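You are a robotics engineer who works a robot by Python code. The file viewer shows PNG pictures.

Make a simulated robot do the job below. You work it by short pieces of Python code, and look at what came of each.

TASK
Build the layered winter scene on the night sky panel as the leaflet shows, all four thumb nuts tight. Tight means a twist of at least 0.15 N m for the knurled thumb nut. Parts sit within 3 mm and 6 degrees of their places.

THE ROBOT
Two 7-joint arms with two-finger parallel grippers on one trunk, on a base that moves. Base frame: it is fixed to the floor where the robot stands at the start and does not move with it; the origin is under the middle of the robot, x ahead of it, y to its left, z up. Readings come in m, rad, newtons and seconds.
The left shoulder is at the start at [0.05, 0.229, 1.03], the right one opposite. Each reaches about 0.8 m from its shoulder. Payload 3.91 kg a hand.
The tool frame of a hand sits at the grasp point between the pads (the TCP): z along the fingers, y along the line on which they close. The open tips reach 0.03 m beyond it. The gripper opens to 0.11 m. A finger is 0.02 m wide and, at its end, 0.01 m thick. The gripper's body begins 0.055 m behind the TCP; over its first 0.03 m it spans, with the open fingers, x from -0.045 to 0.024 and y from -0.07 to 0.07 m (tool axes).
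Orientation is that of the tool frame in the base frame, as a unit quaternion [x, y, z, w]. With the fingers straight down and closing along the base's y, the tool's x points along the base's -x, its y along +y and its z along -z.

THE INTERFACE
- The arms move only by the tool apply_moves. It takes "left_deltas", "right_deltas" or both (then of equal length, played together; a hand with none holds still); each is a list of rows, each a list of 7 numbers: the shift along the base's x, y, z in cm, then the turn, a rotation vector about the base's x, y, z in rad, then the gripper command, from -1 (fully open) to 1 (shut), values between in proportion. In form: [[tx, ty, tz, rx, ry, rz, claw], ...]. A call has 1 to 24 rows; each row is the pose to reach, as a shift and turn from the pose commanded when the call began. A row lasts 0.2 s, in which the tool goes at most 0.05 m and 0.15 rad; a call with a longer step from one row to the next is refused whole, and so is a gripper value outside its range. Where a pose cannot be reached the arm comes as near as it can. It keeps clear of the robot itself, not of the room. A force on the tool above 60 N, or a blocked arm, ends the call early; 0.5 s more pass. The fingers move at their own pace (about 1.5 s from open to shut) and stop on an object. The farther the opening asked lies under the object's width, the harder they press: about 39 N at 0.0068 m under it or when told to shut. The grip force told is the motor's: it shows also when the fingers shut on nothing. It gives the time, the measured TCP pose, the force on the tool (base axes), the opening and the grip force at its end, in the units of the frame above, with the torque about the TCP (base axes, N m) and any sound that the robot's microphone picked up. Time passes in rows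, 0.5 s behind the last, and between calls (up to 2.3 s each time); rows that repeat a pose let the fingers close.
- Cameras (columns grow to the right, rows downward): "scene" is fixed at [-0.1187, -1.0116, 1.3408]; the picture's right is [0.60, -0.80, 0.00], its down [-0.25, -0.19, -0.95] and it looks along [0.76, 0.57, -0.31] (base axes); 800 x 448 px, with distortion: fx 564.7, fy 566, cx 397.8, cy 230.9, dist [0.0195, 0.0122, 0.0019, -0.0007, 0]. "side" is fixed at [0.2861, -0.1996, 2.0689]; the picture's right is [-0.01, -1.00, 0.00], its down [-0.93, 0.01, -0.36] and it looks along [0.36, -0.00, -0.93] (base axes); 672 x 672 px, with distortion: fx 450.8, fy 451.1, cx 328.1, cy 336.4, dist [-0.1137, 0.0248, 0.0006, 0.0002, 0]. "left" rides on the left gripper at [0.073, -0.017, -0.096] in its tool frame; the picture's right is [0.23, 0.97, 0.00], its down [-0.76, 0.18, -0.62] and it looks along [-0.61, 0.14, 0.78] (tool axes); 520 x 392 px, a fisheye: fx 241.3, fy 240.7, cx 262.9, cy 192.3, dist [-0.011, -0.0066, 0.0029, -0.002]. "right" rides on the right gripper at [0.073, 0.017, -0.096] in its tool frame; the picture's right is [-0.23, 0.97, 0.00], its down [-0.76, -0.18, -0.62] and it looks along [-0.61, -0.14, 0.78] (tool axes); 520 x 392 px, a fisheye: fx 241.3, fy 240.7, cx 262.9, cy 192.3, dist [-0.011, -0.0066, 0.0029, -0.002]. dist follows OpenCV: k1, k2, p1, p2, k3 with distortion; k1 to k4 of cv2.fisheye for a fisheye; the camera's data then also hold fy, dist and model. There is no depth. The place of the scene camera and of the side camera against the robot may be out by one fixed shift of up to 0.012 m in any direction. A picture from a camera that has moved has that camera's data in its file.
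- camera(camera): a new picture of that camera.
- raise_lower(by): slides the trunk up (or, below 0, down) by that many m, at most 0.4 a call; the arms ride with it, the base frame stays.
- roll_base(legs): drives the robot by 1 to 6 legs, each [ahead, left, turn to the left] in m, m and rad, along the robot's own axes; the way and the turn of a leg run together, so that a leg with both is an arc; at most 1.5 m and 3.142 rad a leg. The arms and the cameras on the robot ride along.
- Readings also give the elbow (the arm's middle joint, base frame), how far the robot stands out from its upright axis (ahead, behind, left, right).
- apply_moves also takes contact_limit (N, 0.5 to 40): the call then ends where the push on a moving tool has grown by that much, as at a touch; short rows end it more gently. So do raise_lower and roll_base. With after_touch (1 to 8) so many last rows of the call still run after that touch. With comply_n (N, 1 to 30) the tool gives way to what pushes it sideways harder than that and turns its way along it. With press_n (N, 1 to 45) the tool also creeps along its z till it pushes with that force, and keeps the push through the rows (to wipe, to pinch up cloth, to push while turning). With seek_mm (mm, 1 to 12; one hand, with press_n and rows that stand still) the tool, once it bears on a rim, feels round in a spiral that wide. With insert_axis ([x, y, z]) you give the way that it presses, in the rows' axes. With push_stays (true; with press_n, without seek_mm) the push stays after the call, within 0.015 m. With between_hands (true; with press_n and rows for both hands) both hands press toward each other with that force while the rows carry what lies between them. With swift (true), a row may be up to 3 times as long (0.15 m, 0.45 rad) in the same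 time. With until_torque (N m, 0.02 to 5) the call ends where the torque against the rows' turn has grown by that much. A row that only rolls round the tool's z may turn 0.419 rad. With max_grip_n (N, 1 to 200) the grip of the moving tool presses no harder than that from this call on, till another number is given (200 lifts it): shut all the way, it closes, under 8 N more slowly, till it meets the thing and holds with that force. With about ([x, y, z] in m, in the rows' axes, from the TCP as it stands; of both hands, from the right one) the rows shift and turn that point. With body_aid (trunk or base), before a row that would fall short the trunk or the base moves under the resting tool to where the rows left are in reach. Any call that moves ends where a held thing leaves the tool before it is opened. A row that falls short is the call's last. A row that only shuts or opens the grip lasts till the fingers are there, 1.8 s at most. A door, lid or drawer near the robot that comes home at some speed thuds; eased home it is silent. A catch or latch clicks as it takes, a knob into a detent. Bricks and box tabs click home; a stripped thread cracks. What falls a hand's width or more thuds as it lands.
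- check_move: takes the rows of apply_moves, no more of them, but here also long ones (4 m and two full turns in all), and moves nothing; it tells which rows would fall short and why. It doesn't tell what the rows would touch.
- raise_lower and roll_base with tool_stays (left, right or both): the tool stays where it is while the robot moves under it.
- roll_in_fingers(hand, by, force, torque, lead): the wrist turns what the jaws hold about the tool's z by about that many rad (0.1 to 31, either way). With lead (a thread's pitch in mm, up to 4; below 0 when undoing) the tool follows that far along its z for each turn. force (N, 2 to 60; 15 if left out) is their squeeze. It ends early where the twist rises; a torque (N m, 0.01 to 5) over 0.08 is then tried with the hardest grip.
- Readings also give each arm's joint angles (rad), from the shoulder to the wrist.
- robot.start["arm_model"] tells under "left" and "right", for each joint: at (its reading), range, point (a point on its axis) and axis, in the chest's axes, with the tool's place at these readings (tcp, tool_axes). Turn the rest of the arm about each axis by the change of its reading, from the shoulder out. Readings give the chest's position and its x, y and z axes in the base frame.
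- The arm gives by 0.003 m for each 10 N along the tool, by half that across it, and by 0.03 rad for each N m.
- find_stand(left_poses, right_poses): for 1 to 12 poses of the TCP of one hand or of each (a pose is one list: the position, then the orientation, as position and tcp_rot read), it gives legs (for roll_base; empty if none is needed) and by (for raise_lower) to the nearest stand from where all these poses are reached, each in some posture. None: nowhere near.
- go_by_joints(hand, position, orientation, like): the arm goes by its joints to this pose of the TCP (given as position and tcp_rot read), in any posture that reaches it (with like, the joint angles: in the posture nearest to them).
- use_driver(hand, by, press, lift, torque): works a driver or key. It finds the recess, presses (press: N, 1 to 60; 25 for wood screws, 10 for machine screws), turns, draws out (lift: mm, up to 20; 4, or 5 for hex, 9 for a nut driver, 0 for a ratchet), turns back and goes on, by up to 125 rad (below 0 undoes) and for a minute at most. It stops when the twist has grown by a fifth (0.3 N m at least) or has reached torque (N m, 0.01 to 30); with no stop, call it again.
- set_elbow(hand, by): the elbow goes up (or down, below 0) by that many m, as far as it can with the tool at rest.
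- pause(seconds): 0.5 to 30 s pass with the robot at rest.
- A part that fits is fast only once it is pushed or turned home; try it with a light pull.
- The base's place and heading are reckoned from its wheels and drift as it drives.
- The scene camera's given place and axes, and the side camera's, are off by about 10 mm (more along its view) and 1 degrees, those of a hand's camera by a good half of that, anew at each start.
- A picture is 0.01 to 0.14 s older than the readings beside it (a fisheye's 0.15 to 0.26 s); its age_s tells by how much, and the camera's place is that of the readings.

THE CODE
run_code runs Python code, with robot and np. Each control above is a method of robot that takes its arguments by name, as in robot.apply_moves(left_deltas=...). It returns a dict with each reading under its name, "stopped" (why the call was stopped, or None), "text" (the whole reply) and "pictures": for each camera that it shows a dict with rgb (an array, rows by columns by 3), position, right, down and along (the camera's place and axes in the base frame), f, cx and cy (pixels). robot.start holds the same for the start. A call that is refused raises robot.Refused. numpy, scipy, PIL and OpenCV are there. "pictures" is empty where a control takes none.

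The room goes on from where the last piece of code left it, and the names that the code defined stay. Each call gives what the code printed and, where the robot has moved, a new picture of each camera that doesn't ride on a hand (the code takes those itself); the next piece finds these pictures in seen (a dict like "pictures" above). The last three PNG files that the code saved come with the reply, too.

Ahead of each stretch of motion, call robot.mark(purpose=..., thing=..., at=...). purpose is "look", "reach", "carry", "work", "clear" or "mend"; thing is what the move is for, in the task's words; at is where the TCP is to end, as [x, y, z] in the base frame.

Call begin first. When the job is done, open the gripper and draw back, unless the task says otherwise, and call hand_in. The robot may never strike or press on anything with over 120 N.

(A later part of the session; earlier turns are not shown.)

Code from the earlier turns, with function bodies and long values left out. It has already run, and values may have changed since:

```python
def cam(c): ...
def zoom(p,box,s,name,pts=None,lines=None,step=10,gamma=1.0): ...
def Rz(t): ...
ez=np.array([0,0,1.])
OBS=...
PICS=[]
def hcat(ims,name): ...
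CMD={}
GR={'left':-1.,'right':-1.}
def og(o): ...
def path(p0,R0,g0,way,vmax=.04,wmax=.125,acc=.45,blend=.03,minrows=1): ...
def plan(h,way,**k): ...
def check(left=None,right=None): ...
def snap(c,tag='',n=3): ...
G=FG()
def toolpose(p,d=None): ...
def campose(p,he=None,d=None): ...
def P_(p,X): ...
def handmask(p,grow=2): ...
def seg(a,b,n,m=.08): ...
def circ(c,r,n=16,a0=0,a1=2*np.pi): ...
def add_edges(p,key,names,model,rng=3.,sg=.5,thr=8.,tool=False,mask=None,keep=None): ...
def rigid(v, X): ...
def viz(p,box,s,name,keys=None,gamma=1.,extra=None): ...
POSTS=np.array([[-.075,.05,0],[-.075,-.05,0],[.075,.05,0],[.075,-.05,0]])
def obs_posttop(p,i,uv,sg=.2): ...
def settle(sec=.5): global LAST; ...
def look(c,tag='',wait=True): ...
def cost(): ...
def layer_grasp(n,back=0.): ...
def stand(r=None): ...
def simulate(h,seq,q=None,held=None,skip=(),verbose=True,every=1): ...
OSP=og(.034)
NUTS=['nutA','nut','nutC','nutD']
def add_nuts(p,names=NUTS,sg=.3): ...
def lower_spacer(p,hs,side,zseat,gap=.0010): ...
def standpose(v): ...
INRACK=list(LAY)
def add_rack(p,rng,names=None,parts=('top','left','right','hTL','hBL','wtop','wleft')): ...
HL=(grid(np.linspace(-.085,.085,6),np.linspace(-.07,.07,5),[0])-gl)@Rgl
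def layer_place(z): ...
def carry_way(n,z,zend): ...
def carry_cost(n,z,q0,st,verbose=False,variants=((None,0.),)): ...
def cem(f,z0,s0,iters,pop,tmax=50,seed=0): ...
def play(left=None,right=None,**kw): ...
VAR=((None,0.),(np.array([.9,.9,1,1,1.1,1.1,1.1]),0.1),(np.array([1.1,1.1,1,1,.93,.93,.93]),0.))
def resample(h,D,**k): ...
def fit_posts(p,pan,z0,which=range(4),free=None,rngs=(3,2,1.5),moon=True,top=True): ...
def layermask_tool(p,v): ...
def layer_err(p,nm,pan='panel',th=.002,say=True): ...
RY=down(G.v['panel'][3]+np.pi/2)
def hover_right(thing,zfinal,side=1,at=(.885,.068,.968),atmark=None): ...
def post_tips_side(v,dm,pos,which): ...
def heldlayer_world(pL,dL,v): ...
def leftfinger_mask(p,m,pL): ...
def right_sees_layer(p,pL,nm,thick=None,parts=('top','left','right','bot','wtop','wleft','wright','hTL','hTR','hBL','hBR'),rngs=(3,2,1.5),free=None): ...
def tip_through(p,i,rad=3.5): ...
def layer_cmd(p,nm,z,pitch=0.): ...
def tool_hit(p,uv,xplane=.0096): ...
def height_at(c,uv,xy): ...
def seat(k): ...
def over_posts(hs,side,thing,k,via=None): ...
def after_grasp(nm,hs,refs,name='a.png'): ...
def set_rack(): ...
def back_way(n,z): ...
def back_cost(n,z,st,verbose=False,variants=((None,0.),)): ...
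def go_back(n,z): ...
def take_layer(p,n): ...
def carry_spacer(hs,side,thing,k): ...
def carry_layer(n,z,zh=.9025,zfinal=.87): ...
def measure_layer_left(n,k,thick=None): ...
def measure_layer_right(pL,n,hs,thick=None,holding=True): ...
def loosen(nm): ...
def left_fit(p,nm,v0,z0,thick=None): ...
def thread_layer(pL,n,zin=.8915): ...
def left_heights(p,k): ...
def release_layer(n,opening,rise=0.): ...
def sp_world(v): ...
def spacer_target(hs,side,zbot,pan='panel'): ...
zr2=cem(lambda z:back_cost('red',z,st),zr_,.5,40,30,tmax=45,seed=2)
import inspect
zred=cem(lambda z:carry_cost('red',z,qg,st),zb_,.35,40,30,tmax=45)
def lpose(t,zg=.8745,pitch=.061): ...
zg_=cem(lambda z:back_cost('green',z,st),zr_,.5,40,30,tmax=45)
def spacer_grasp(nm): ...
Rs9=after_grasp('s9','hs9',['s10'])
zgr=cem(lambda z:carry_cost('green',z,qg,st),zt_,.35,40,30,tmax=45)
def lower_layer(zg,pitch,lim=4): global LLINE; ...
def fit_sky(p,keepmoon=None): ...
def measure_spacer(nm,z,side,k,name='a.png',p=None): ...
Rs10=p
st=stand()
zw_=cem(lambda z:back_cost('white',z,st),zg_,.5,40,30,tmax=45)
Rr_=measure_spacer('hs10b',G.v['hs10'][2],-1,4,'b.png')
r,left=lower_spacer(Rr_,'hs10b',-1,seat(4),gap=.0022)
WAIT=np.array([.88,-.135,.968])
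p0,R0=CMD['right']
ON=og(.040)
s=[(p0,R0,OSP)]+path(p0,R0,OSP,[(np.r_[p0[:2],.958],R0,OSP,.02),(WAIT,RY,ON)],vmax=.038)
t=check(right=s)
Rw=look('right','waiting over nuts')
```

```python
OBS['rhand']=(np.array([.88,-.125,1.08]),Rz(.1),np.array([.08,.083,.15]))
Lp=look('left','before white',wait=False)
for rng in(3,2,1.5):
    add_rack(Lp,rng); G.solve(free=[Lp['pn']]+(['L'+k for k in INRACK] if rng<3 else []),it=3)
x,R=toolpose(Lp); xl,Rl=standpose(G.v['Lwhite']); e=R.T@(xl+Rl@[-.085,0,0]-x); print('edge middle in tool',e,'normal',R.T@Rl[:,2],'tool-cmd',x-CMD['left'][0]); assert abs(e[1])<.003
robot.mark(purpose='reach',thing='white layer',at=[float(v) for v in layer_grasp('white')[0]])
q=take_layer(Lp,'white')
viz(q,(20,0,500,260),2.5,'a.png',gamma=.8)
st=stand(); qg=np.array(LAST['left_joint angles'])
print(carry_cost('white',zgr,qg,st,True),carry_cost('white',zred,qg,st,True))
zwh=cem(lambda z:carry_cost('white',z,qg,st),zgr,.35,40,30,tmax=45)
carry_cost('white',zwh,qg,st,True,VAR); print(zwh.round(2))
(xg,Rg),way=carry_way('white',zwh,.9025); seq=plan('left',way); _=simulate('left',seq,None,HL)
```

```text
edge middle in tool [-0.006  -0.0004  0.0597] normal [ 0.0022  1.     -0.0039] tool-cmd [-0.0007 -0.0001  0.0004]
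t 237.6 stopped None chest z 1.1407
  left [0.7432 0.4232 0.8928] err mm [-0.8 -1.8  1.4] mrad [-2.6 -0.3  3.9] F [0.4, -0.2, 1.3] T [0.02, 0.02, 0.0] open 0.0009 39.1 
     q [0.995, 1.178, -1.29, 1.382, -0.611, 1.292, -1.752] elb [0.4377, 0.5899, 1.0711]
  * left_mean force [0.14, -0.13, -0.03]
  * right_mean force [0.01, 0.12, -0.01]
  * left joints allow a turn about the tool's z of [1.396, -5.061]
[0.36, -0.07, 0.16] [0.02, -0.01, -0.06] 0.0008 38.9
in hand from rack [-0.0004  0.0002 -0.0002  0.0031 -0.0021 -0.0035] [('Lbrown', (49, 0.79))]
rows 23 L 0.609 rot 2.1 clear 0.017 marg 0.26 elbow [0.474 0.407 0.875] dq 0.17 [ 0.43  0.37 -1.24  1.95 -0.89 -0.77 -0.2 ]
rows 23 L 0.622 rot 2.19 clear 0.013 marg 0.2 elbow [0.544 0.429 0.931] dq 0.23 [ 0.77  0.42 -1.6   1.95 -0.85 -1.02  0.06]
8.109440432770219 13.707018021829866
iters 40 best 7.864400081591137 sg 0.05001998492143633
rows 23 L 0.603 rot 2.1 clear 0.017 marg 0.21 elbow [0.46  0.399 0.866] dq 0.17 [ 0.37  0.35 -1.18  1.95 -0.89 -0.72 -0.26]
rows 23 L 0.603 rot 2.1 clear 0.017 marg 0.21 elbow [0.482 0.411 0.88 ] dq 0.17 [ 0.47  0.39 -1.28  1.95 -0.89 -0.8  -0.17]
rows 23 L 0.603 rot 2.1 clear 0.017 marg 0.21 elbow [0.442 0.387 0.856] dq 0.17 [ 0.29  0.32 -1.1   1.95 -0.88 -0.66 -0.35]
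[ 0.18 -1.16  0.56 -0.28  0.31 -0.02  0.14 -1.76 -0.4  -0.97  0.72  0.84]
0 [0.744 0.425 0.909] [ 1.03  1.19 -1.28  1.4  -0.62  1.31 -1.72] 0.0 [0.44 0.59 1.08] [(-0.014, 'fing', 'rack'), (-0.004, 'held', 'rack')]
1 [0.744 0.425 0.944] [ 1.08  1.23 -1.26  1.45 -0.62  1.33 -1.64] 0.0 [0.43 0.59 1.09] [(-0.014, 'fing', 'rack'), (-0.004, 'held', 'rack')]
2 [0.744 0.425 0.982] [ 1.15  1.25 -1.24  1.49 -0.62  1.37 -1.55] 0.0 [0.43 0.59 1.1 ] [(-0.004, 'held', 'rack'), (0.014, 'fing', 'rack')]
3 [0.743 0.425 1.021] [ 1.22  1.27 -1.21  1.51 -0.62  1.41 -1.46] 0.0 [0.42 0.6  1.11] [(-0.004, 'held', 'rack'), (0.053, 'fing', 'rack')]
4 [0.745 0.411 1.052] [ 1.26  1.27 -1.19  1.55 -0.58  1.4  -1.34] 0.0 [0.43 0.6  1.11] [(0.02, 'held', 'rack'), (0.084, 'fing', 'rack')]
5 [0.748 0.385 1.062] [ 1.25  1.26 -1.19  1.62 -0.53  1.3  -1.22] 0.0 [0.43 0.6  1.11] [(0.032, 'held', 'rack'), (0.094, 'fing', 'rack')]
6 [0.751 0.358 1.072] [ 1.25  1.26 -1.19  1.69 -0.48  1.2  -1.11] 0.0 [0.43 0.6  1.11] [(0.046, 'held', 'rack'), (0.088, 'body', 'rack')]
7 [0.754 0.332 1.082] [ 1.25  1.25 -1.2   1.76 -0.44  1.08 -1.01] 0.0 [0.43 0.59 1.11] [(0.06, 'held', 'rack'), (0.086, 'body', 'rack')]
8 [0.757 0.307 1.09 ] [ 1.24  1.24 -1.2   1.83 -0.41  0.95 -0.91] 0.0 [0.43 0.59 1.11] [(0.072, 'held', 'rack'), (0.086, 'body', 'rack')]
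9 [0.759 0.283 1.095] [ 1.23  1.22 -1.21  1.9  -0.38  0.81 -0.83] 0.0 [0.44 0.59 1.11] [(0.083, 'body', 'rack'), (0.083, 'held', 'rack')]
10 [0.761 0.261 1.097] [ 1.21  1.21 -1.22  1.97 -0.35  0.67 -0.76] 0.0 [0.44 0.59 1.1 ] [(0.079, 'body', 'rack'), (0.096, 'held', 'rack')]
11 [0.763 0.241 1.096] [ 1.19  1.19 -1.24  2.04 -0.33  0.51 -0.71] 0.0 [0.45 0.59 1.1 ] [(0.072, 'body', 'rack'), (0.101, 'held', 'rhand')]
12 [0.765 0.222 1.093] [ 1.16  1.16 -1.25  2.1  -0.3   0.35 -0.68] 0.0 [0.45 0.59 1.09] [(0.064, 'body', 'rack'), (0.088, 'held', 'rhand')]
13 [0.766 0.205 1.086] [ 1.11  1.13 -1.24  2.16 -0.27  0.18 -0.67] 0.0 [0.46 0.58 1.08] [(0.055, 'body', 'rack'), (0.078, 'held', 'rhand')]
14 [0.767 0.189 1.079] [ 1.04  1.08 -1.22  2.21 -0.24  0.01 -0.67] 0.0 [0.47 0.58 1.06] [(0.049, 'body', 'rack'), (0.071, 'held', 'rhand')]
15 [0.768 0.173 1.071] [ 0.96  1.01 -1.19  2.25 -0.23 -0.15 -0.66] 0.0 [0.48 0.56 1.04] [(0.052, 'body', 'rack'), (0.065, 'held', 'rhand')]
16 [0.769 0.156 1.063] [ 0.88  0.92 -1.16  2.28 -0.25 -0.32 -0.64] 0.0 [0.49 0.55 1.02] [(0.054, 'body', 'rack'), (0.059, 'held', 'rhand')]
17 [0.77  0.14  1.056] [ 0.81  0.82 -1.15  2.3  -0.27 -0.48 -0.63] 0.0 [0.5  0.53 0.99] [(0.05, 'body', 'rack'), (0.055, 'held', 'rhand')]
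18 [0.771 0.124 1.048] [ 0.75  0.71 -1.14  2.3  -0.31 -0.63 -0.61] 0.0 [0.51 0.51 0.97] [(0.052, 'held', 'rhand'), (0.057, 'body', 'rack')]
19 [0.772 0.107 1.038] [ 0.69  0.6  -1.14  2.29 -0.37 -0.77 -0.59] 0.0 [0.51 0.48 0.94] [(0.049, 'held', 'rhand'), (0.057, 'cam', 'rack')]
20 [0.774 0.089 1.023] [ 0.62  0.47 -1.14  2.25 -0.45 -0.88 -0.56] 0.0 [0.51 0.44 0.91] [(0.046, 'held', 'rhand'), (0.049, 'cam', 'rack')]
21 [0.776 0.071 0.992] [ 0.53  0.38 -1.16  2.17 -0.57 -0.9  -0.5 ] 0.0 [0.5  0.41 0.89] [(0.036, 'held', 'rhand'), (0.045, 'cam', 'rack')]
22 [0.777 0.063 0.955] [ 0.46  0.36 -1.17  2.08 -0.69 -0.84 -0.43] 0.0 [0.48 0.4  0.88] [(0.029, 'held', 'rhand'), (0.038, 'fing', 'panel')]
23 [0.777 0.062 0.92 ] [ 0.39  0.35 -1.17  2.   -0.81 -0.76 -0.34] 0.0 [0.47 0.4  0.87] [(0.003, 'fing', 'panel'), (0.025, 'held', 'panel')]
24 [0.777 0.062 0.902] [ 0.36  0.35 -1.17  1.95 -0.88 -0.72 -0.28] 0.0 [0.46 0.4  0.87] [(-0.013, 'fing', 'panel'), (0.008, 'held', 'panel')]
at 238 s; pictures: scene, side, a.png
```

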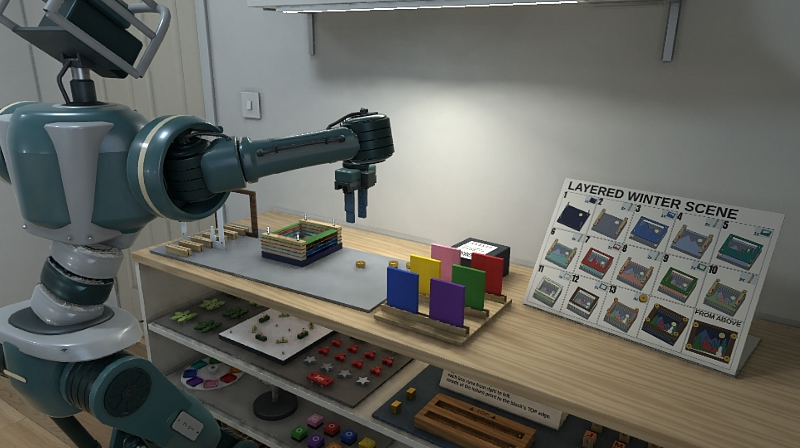

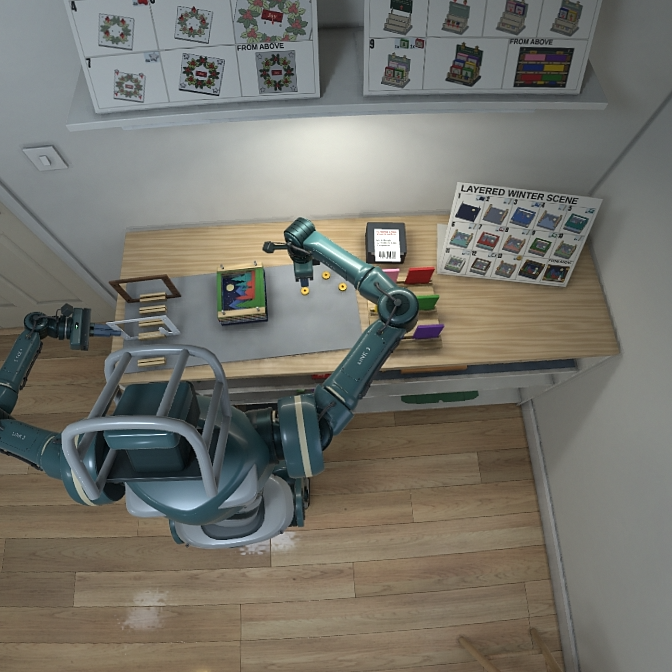

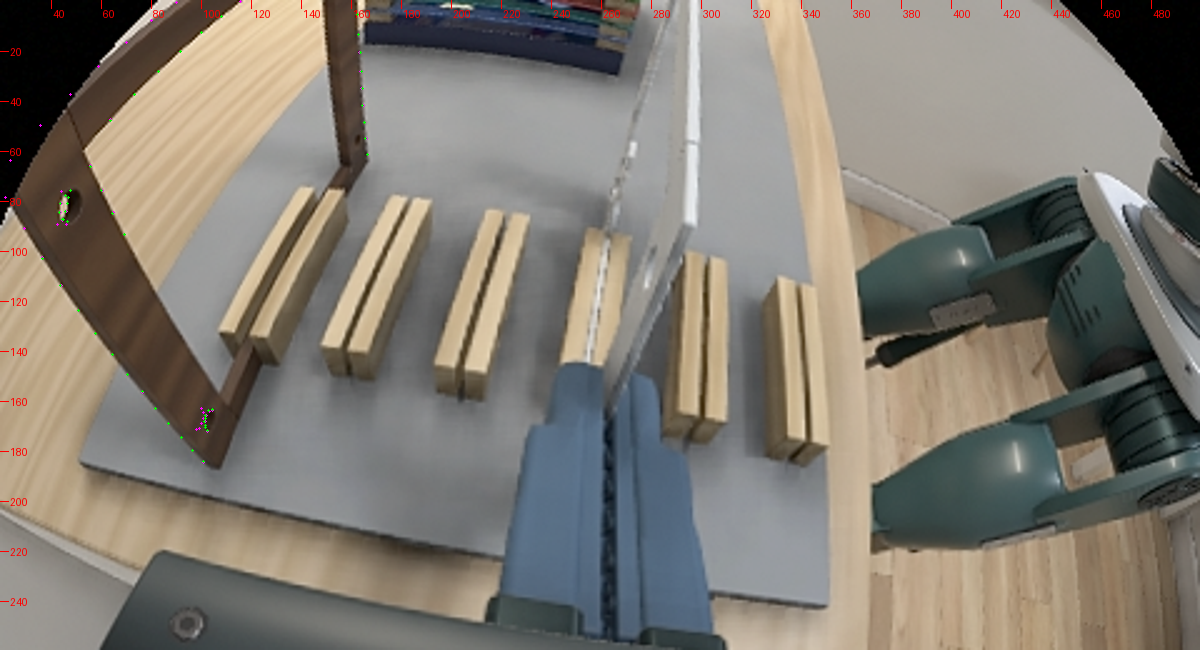

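```python
carry_layer('white',zwh,zh=.9025,zfinal=.892)
pL=measure_layer_left('white',4)
HOV=np.array([.885,.068,.968])
robot.mark(purpose='look',thing='white layer holes over the posts',at=[float(v) for v in HOV])
s=plan('right',[(HOV,RY,GR['right'])],vmax=.038); t=check(right=s); assert 'every row' in t,t
play(right=s)
def measure_layer_right(pL,n,thick=None,mask=None):
    p=look('right','over '+n); p['mask']=handmask(p) if mask is None else mask(p)
    fit_sky(p,lambda X,a:a[:,1]>np.median(a[:,1])-5)
    u0,u=tip_through(p,2); print('tip pred',u0,'seen',u)
    if np.linalg.norm(u-u0)<1.5: obs_posttop(p,2,u,.35)
    right_sees_layer(p,pL,'h'+n,thick); e=layer_err(pL,'h'+n,th=thick or .002); print(G.v['h'+n])
    viz(p,(105,20,365,235),4.5,'a.png',extra=P_(p,rigid(G.v['panel'],POSTS+[0,0,G.v['pdim'][2]]))); return p
pR=measure_layer_right(pL,'white')
```

```text
t 242.7 stopped None chest z 1.1403
  left [0.7727 0.1114 1.0427] err mm [ 0.6 -0.3  1.5] mrad [-1.6 -1.2 -2.7] F [1.1, -0.1, -0.2] T [-0.01, 0.04, 0.0] open 0.0008 39.3 
     q [0.728, 0.637, -1.154, 2.297, -0.358, -0.737, -0.571] elb [0.5115, 0.4877, 0.9503]
  * left joints allow a turn about the tool's z of [3.84, -2.793]
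model [ 0.714  0.632 -1.142  2.294 -0.355 -0.733 -0.585]
end model [ 0.39  0.36 -1.2   1.95 -0.88 -0.74 -0.26] [0.4652 0.4015 0.869 ]
t 244.6 stopped None chest z 1.1404
  left [0.7761 0.0605 0.9035] err mm [-0.7 -1.   1. ] mrad [ 4.7  3.1 -3.1] F [-0.5, -0.4, -0.1] T [-0.01, 0.04, -0.02] open 0.0008 39.2 
     q [0.389, 0.36, -1.199, 1.958, -0.873, -0.742, -0.264] elb [0.4667, 0.3999, 0.8693]
  * left joints allow a turn about the tool's z of [3.84, -1.396]
[0.01, 0.17, -0.83] [-0.04, 0.03, 0.0]
hwhite [-0.0003  0.0002 -0.      0.0027  0.002   0.0004] [0.6 0.5 0.1 1.8 1.3 6.3] (44, 0.44)
[('hwhite', (44, 0.44)), ('posts', (40, 0.58))] tool-cmd mm [-0.41 -0.77  1.07]
hole-post mm (NL,NR,FL,FR) [[-0.55, -0.68, 7.68], [-0.93, -0.72, 7.18], [-0.49, -1.25, 7.05], [-0.87, -1.29, 6.54]]
t 247.0 stopped None chest z 1.1408
  right [0.8841 0.0681 0.9683] err mm [-0.9  0.1  0.3] mrad [ 8.8 -5.2  1. ] F [-0.3, -0.4, -1.2] T [0.02, -0.03, 0.0] open 0.04 0.0 
     q [1.733, 0.3, -1.775, 1.283, -1.379, 1.459, -0.574] elb [0.7295, -0.1885, 1.1832]
  * right joints allow a turn about the tool's z of [3.665, -2.443]
stars 10 moon (11, 0.39) sd [0.18 0.19 0.44 1.16 1.15 1.11] tool-cmd mm [-0.45  0.4   0.33]
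tip pred [332.607   60.7087] seen [331.8182  59.1364]
layer (97, 0.61)
hole-post mm (NL,NR,FL,FR) [[-0.98, 0.02, 6.87], [-1.67, -0.05, 6.58], [-0.88, -1.02, 6.28], [-1.58, -1.09, 5.99]]
[-0.0007  0.0008 -0.0001  0.0013  0.002  -0.0027]
at 247 s; pictures: scene, side, b.png, a.png
```

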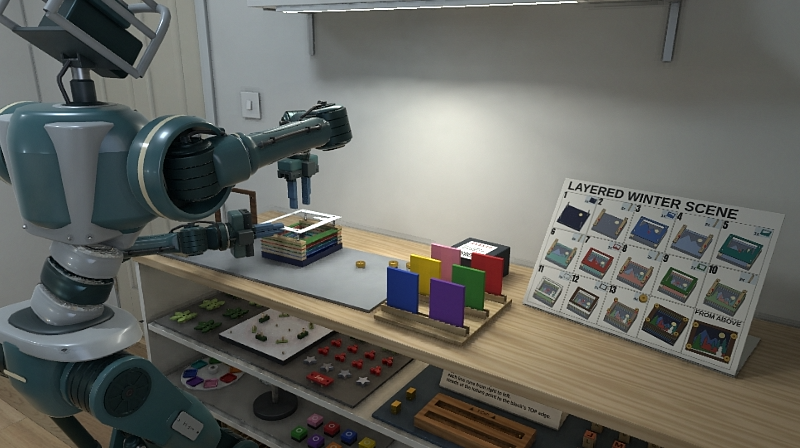

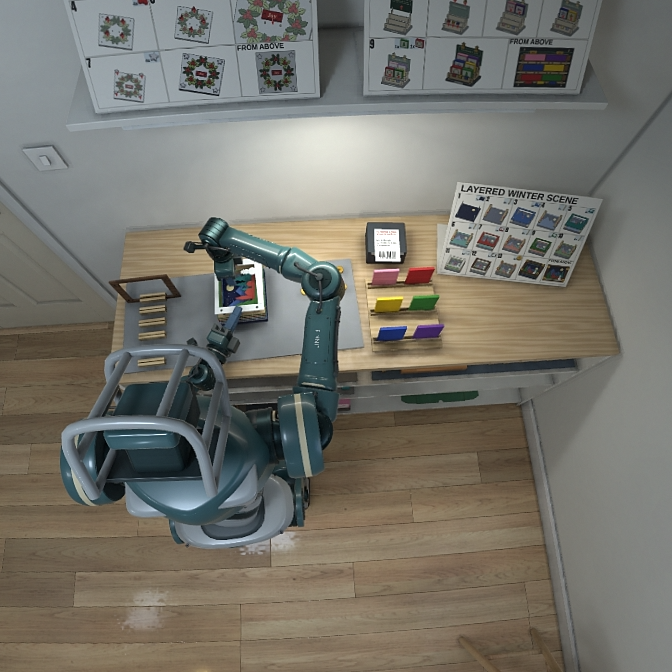

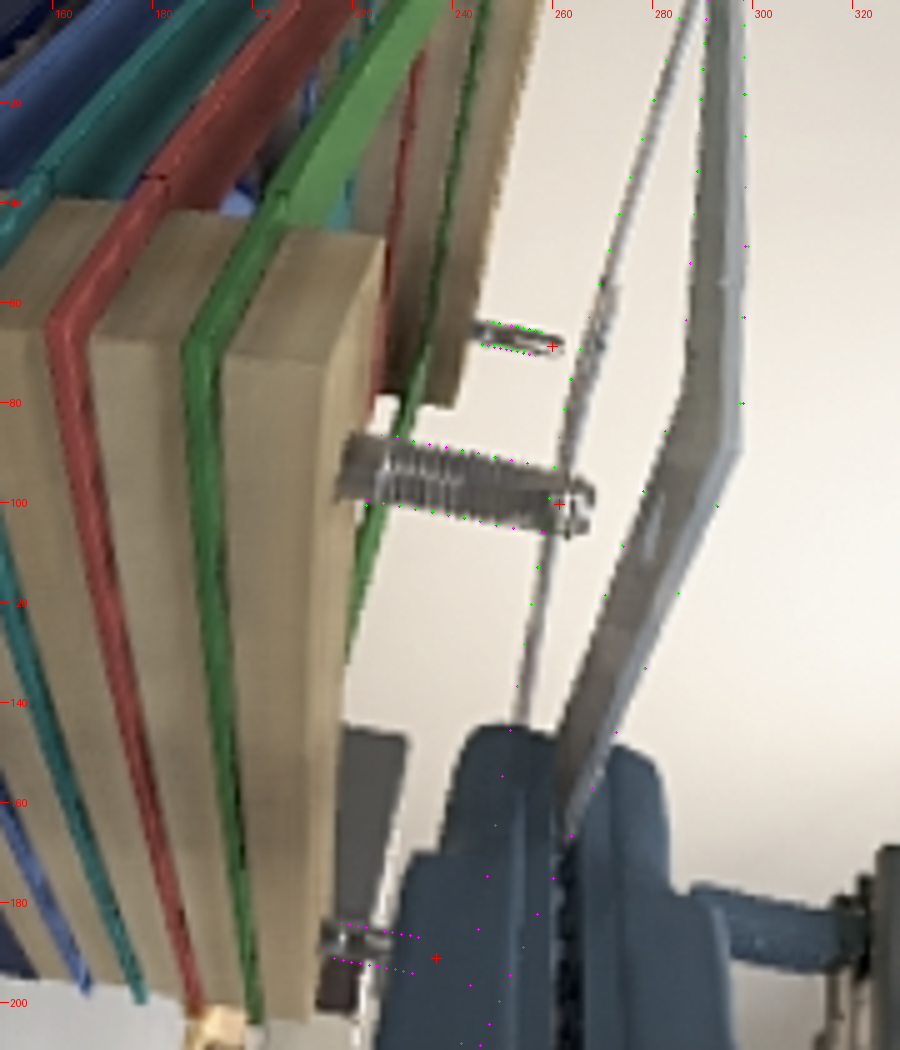

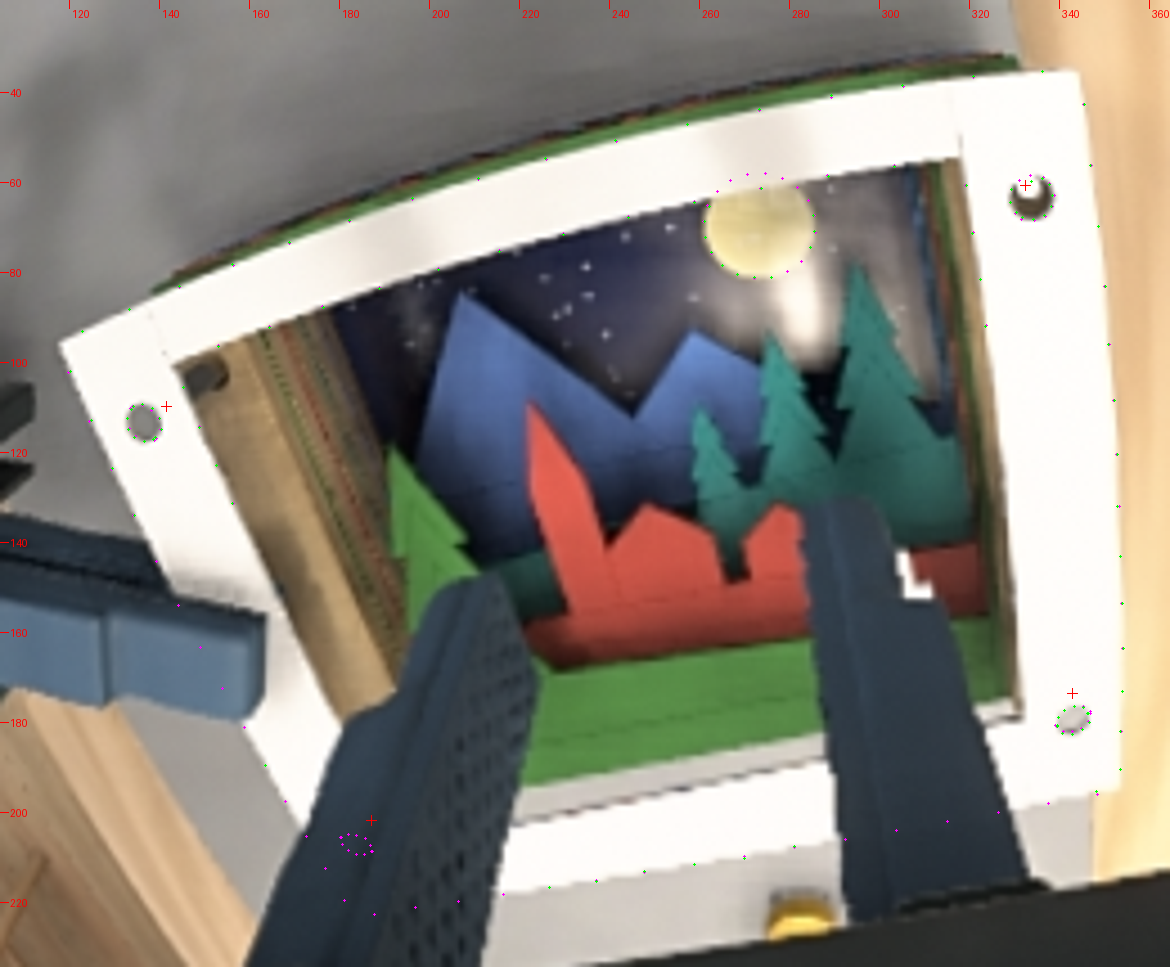

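```python
robot.mark(purpose='carry',thing='white layer onto the four posts',at=[float(v) for v in layer_place(.8915)[0]])
q,w=thread_layer(pL,'white')
```

```text
[  1.245   -0.1563 -11.3607] [-2.5344 -4.1835  6.9617]
t 248.8 stopped None chest z 1.1408
  left [0.7767 0.0615 0.8919] err mm [-1.4  0.1  0.8] mrad [-1.8  3.  -1.8] F [0.5, -0.1, 0.0] T [-0.05, -0.01, 0.0] open 0.0008 39.4 
     q [0.365, 0.349, -1.19, 1.92, -0.937, -0.721, -0.215] elb [0.4592, 0.3983, 0.8648]
  * left joints allow a turn about the tool's z of [3.84, -1.396]
[-0.03, -0.22, 0.28] [0.01, 0.0, -0.01]
at 249 s; pictures: scene, side, b.png, a.png
```

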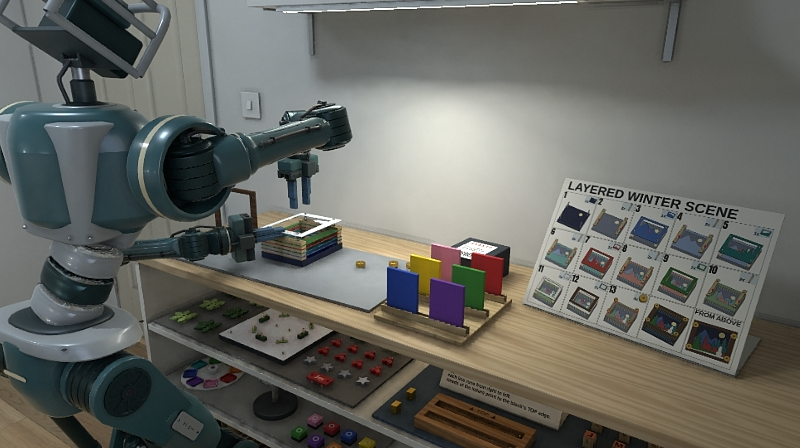

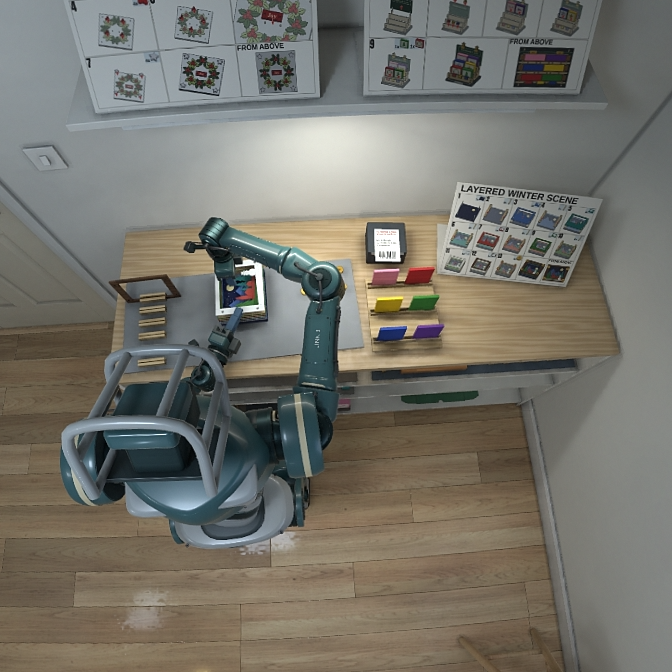

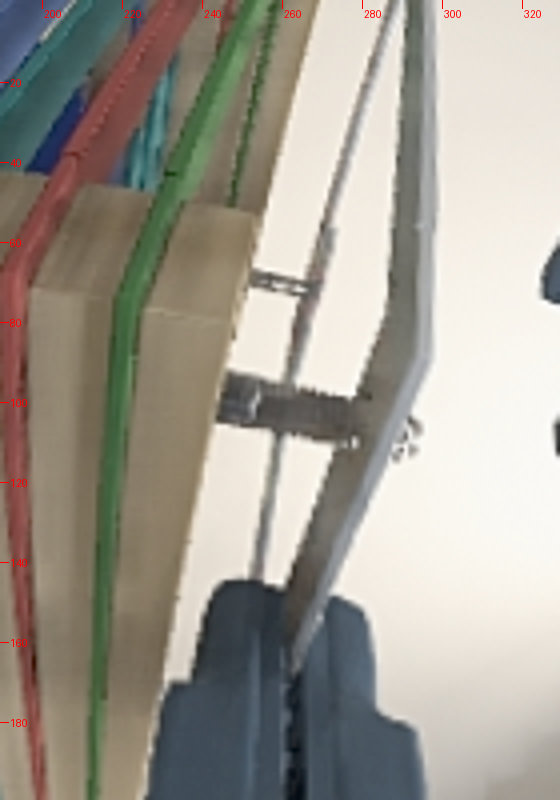

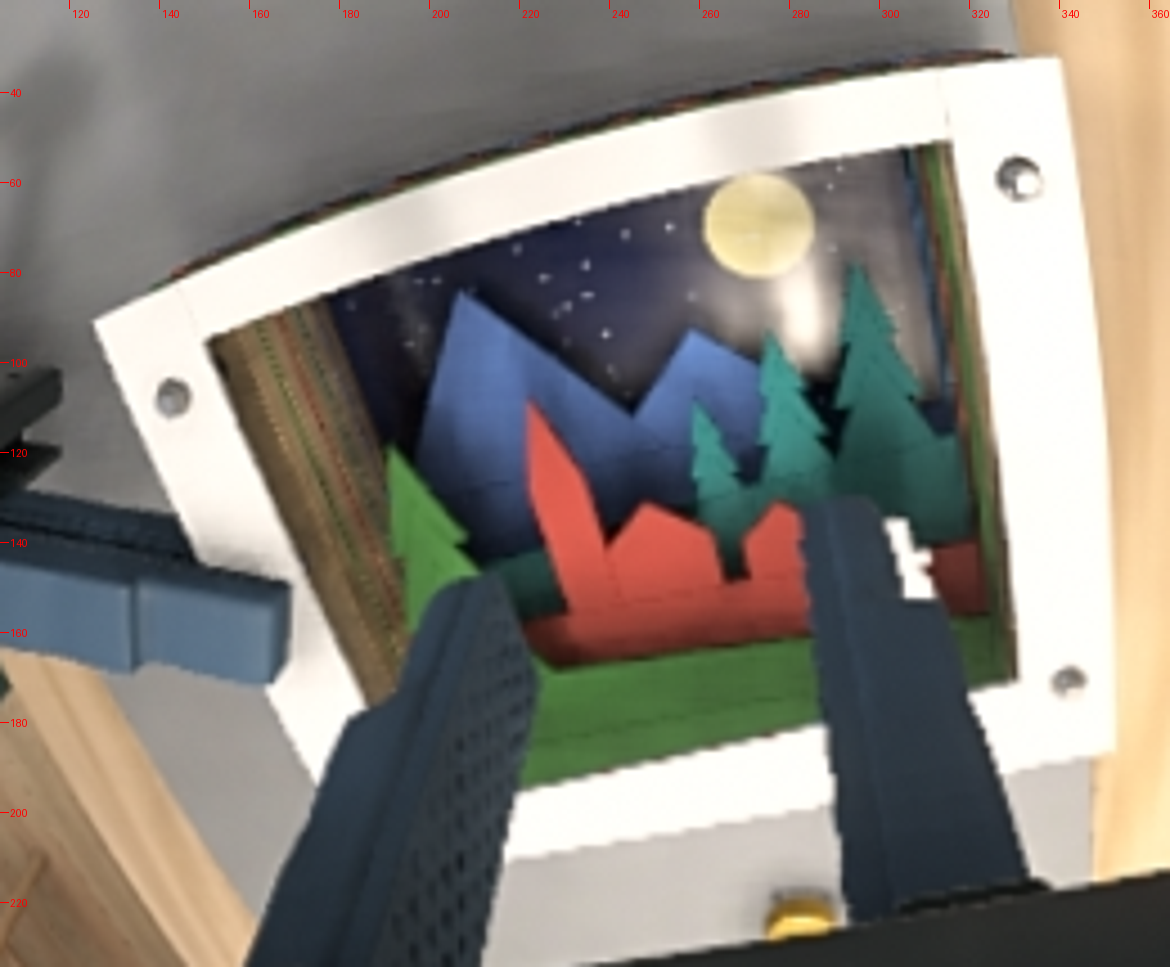

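```python
qw_thread=q
q=release_layer('white',.006,.0005)
w=look('right','white seated',wait=False); zoom(w,(105,20,365,235),4,'c.png',step=20); Rwh=w
```

```text
t 251.3 stopped None chest z 1.1389
  left [0.7492 0.0574 0.8937] err mm [-2.  -1.3  2.1] mrad [-1.8  3.  -1.8] F [-0.5, -0.1, -0.2] T [-0.02, 0.01, 0.02] open 0.0054 0.1 
     q [0.325, 0.37, -1.229, 1.99, -0.97, -0.771, -0.229] elb [0.4481, 0.3999, 0.8593]
  * left joints allow a turn about the tool's z of [3.84, -1.222]
[0.09, -0.13, 0.04]
at 252 s; pictures: scene, side, a.png, b.png, c.png
```

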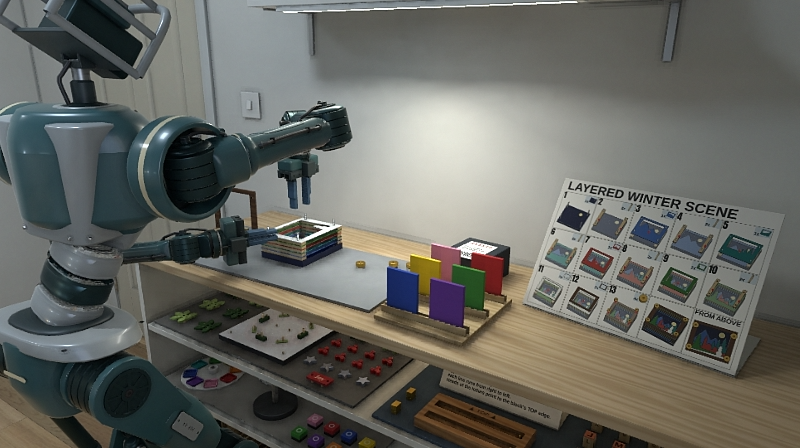

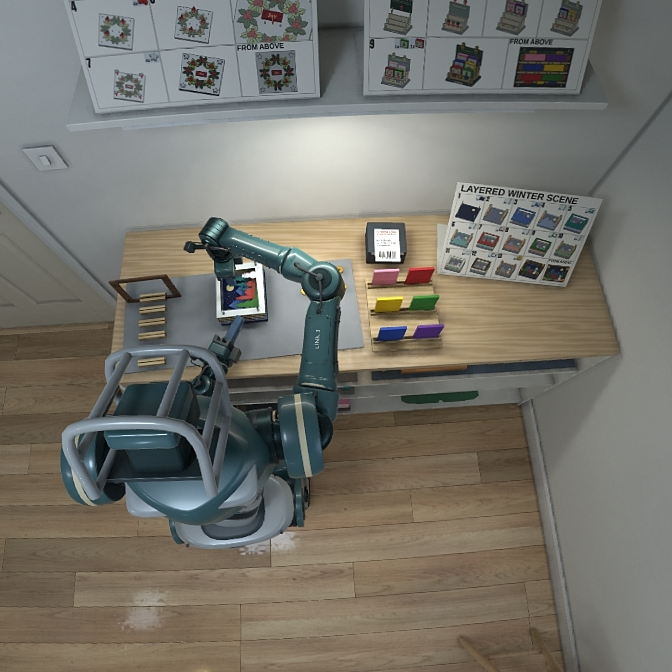

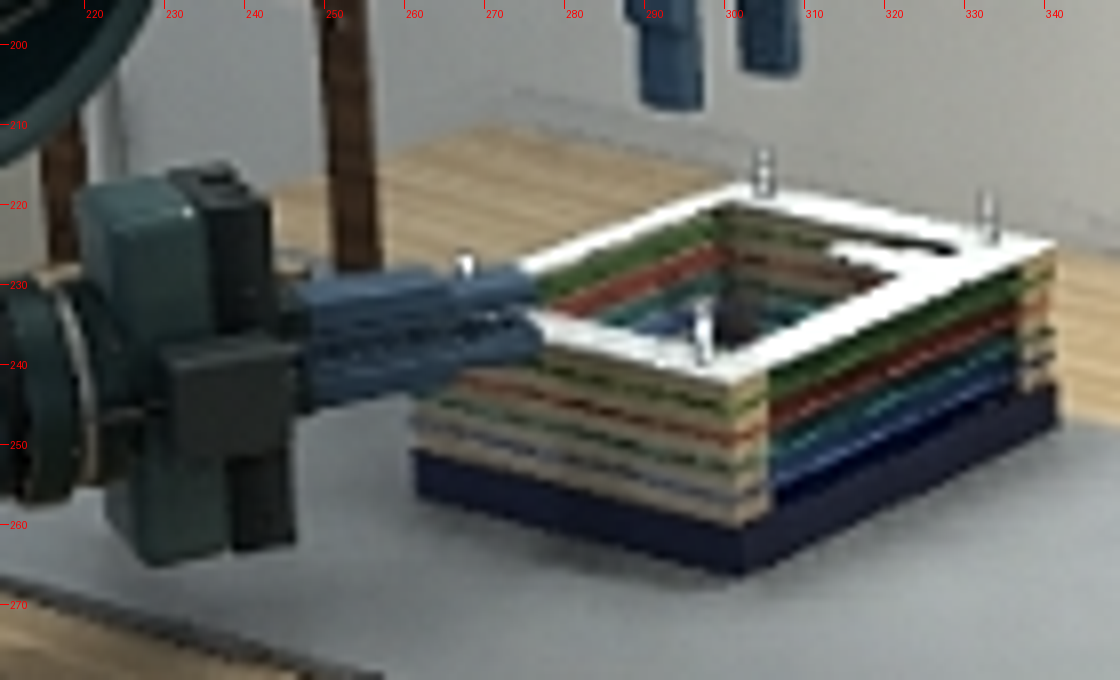

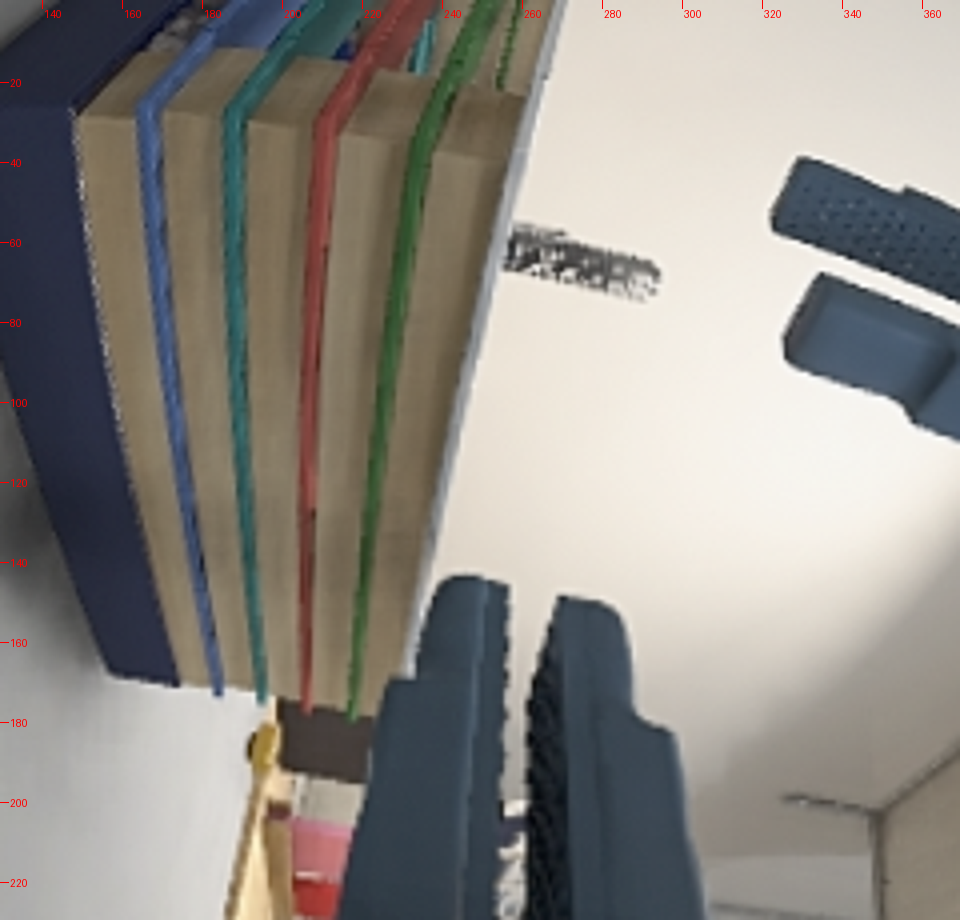

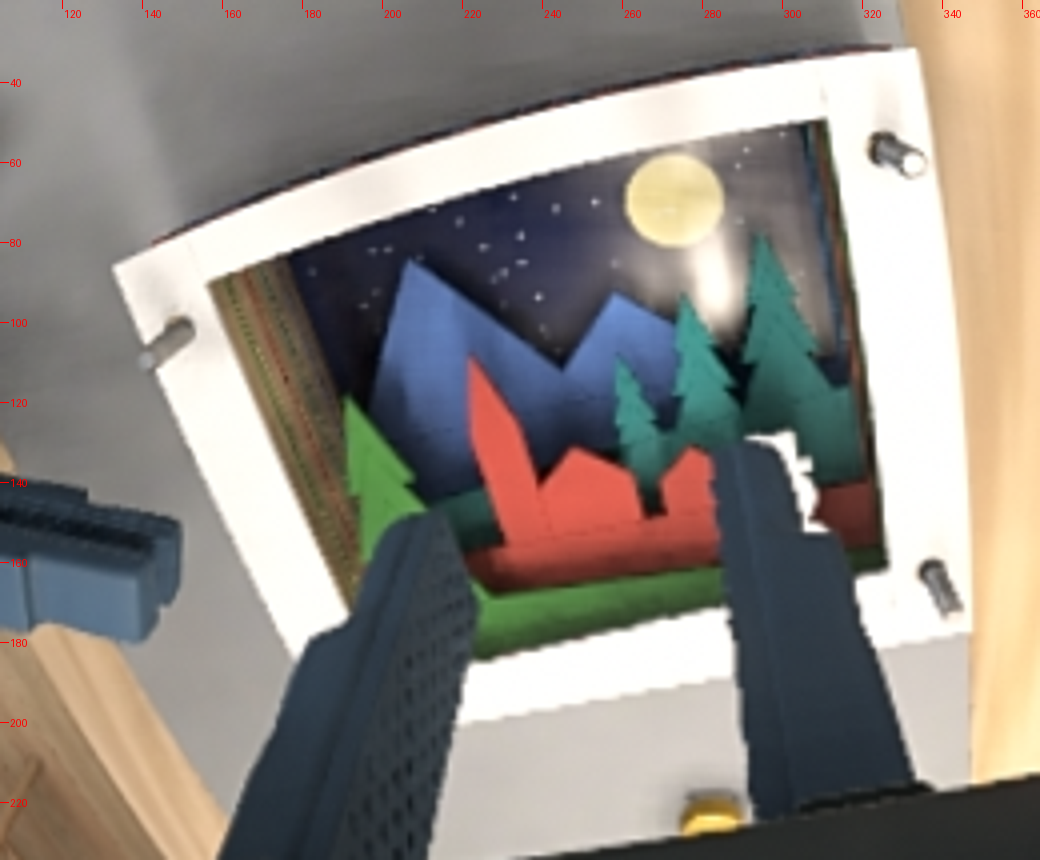

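```python
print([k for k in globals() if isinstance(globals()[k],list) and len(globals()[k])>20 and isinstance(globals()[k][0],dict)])
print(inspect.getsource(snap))
a=zoom(Rs10,(340,38,402,100),10,None,step=10,gamma=1.3); b=zoom(Rs9,(420,35,482,97),10,None,step=10)
hcat([a,b],'a.png')
a=zoom(Rs10,(400,140,462,230),8,None,step=10); b=zoom(pL,(210,75,280,120),14,None,step=5,gamma=.8)
hcat([a,b],'b.png')
```

```text
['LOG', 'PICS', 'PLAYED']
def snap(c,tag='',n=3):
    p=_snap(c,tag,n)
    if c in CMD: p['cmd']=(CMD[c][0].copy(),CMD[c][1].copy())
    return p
at 252 s; pictures: a.png, b.png
```

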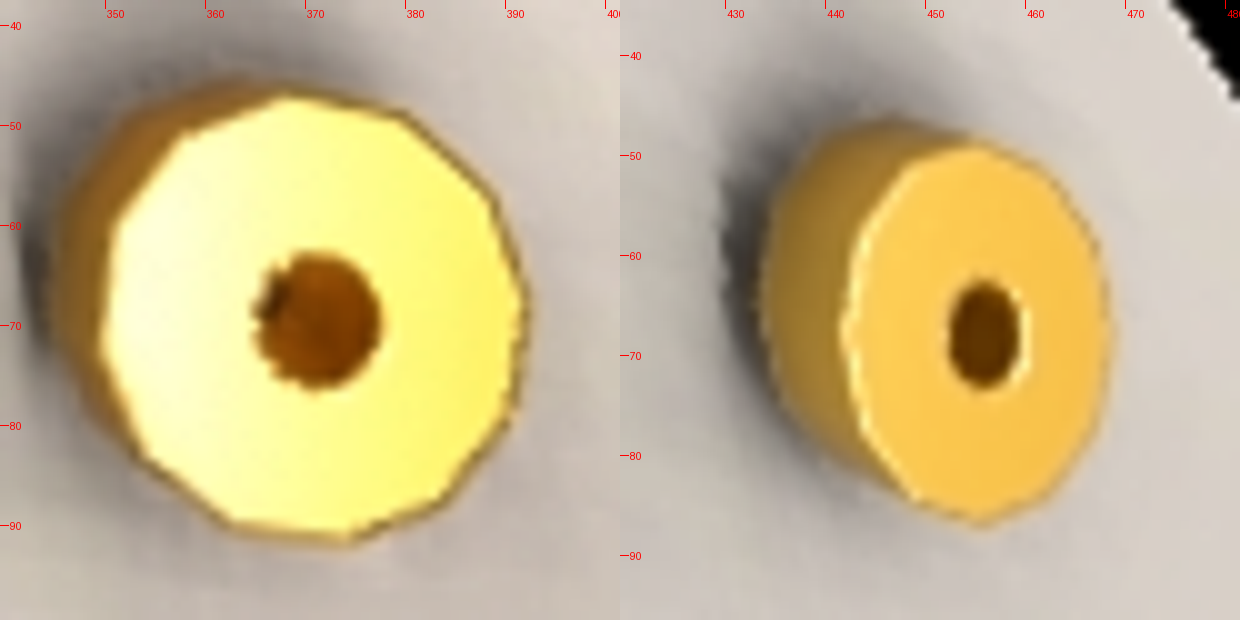

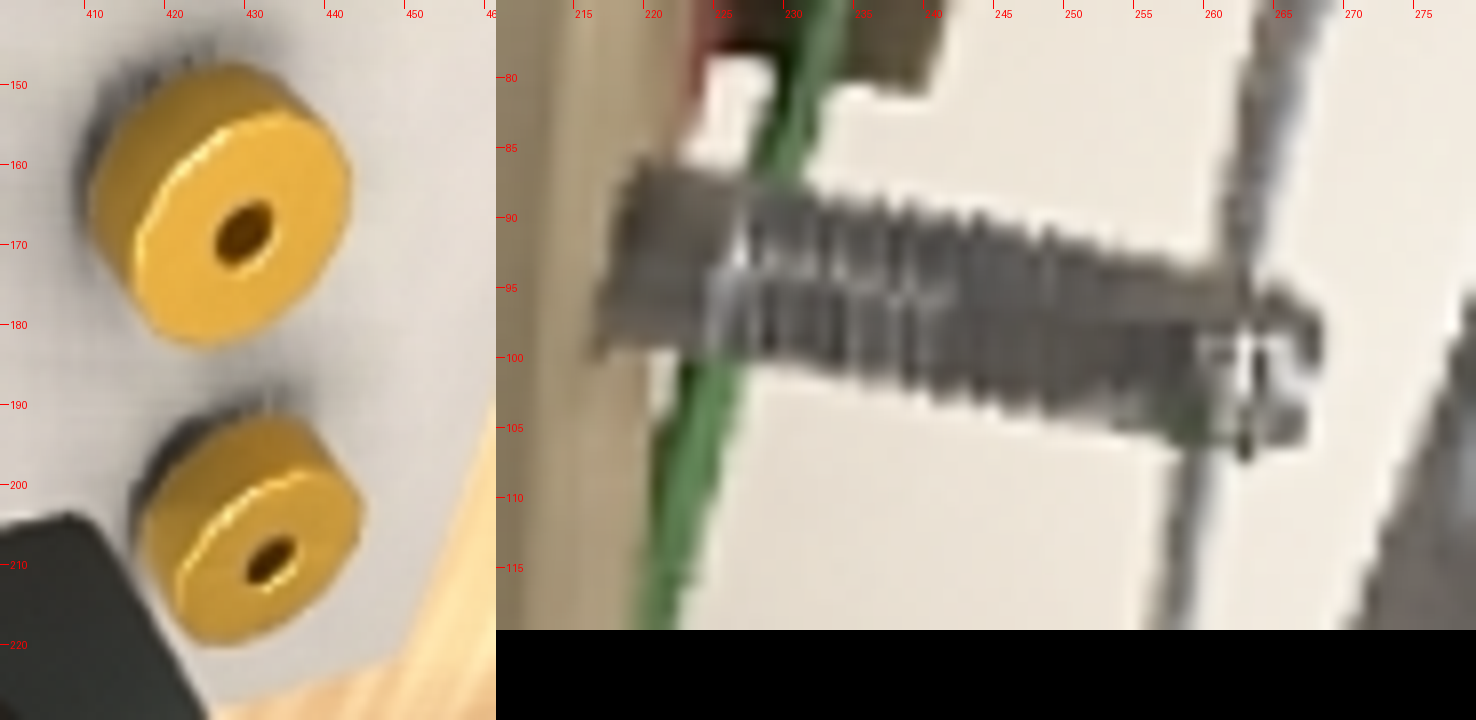

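```python
from scipy.ndimage import map_coordinates
# thread pitch along the near left post
for pic in [pL]+[p for p in PICS if p['cam']=='left' and 'over posts' in p.get('tag','') and 'vars' in p][-4:-1]:
    zz=np.arange(-.013,-.001,.0001); g=pic['rgb'].astype(float).mean(2); tot=0
    fr=np.arange(.6,1.6,.01)
    tip=rigid(G.v['panel'],POSTS[0]+[0,0,G.v['pdim'][2]]); cp=campose(pic)[0]; side=np.cross(tip-cp,ez); side/=np.linalg.norm(side)
    for off in np.arange(-.003,.0031,.0005):
        u=P_(pic,tip+off*side+zz[:,None]*ez); s=map_coordinates(g,[u[:,1],u[:,0]],order=3); s-=np.polyval(np.polyfit(zz,s,3),zz); s*=np.hanning(len(s))
        tot=tot+np.array([abs((s*np.exp(2j*np.pi*zz/(f*1e-3))).sum())**2 for f in fr])
    print(pic.get('tag'),'pitch',fr[tot.argmax()].round(2),'px/mm',np.linalg.norm(u[-1]-u[0])/12)
def nut_model(c,a,dm,pos,bottom=True):
    R,rh,H=dm; out=[]; V=[c+R*np.array([np.cos(a[0]+k*np.pi/6),np.sin(a[0]+k*np.pi/6),0]) for k in range(13)]
    for k in range(12): out.append(seg(V[k],V[k+1],3,.2))
    out.append(circ(c,rh,12))
    if bottom:
        for k in range(12): out.append(seg(V[k]-[0,0,H],V[k+1]-[0,0,H],2,.25))
    return np.concatenate(out)
def nut_keep(c,a,pos):
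    # top: the rim's far side (a silhouette); bottom: the near side
    n=np.array([[np.cos(a[0]+(k+.5)*np.pi/6),np.sin(a[0]+(k+.5)*np.pi/6),0] for k in range(12)]); d=(pos-c)[:2]; facing=n[:,:2]@d>.012
    return np.r_[np.ones(36,bool),np.ones(12,bool),np.repeat(facing&(n[:,:2]@d>.03),2)]
G.var('ndim',[.0122,.0032,.012],[.001,.001,.003])
NP={}
for n in NUTS:
    L=[]
    for p in PICS:
        if p['cam']!='right' or 'vars' not in p or p['pn'] not in G.v: continue
        u=P_(p,G.v[n])[0]; ui=u.round().astype(int); dist=np.linalg.norm(G.v[n]-campose(p)[0]); rr=int(241*.014/dist)
        if rr<ui[0]<519-rr and rr<ui[1]<391-rr and not handmask(p)[ui[1]-rr:ui[1]+rr+1,ui[0]-rr:ui[0]+rr+1].any() and (p['id'],n) in G.f: L.append((dist,p['id']))
    NP[n]=sorted(L)[:5]; print(n,[(round(d,3),i) for d,i in NP[n]])
print([(p['id'],p.get('tag')) for p in PICS[-8:]])
```

```text
white over posts pitch 1.05 px/mm 2.4132464544629606
teal over posts pitch 1.15 px/mm 2.403595115565181
red over posts pitch 1.06 px/mm 2.404729561891455
green over posts pitch 1.05 px/mm 2.398055652007088
nutA [(np.float64(0.131), 74), (np.float64(0.146), 46), (np.float64(0.157), 13), (np.float64(0.173), 35), (np.float64(0.185), 7)]
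nut [(np.float64(0.18), 74), (np.float64(0.19), 46), (np.float64(0.199), 13), (np.float64(0.218), 64), (np.float64(0.225), 35)]
nutC [(np.float64(0.245), 6), (np.float64(0.297), 5), (np.float64(0.434), 2), (np.float64(0.654), 1)]
nutD [(np.float64(0.25), 64), (np.float64(0.256), 35), (np.float64(0.264), 7), (np.float64(0.274), 6), (np.float64(0.322), 5)]
[(78, 'before white'), (79, 'white gripped'), (80, 'white over posts'), (81, 'over white'), (82, 'white threading'), (83, 'white threading'), (84, 'white seated'), (85, 'white seated')]
at 252 s; pictures: none, as the robot has not moved
```

```python
PID={p['id']:p for p in PICS}
def nut_edges(p,n,rng):
    kp=nut_keep(G.v[n],G.v['a'+n],campose(p)[0])
    return add_edges(p,'e'+n,[n,'a'+n,'ndim'],nut_model,rng,thr=12,keep=lambda X,a:kp)
NP['nutD']=[(0,74)]+NP['nutD'][:3]
for n in NUTS:
    G.var('a'+n,[0.],[1.]); best=[]
    ids=[i for d,i in NP[n][:3]]
    for a in np.arange(0,np.pi/6,.035):
        G.v['a'+n]=np.array([a]); e=0
        for i in ids:
            p=PID[i]; nut_edges(p,n,2); names,fn,_=G.f[(i,'e'+n)]; r=fn(*[G.v[k] for k in names])[:36]; r=r-np.median(r); e+=np.minimum(r**2,2).mean()
        best.append((e,a))
    G.v['a'+n]=np.array([min(best)[1]]); print(n,np.round([b[0] for b in best],2))
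for rng in(2,1.5):
    for n in NUTS:
        for d,i in NP[n][:3]: nut_edges(PID[i],n,rng)
    G.solve(free=['ndim']+NUTS+['a'+n for n in NUTS],it=4)
print(G.v['ndim'],G.sd['ndim']); 
for n in NUTS: print(n,G.v[n],(G.sd[n]*1e3).round(2),G.v['a'+n],G.sd['a'+n])
hcat([viz(Rs10,(340,38,402,100),10,None),viz(Rs10,(400,140,462,230),7,None)],'a.png')
```

```text
nutA [2.31 2.16 2.   1.86 1.83 1.95 2.11 2.32 2.35 2.4  2.46 2.5  2.52 2.4  2.31]
nut [0.83 0.86 0.9  0.95 1.02 1.13 1.19 1.21 1.17 1.18 1.17 1.07 1.02 0.94 0.84]
nutC [1.46 1.44 1.42 1.42 1.48 1.55 1.53 1.53 1.51 1.5  1.48 1.47 1.49 1.48 1.45]
nutD [1.71 1.69 1.63 1.73 1.67 1.65 1.61 1.75 1.75 1.73 1.75 1.77 1.78 1.76 1.79]
[0.0125 0.0033 0.012 ] [0.     0.     0.0001]
nutA [ 0.897  -0.1318  0.8169] [0.14 0.07 0.36] [0.1533] [0.0189]
nut [ 0.9484 -0.1959  0.8212] [0.23 0.19 0.28] [-0.0147] [0.0268]
nutC [ 0.9086 -0.2476  0.8198] [0.26 0.27 0.39] [0.0584] [0.0425]
nutD [ 0.9678 -0.2381  0.8203] [0.3  0.24 0.24] [0.2495] [0.0386]
at 252 s; pictures: a.png
```

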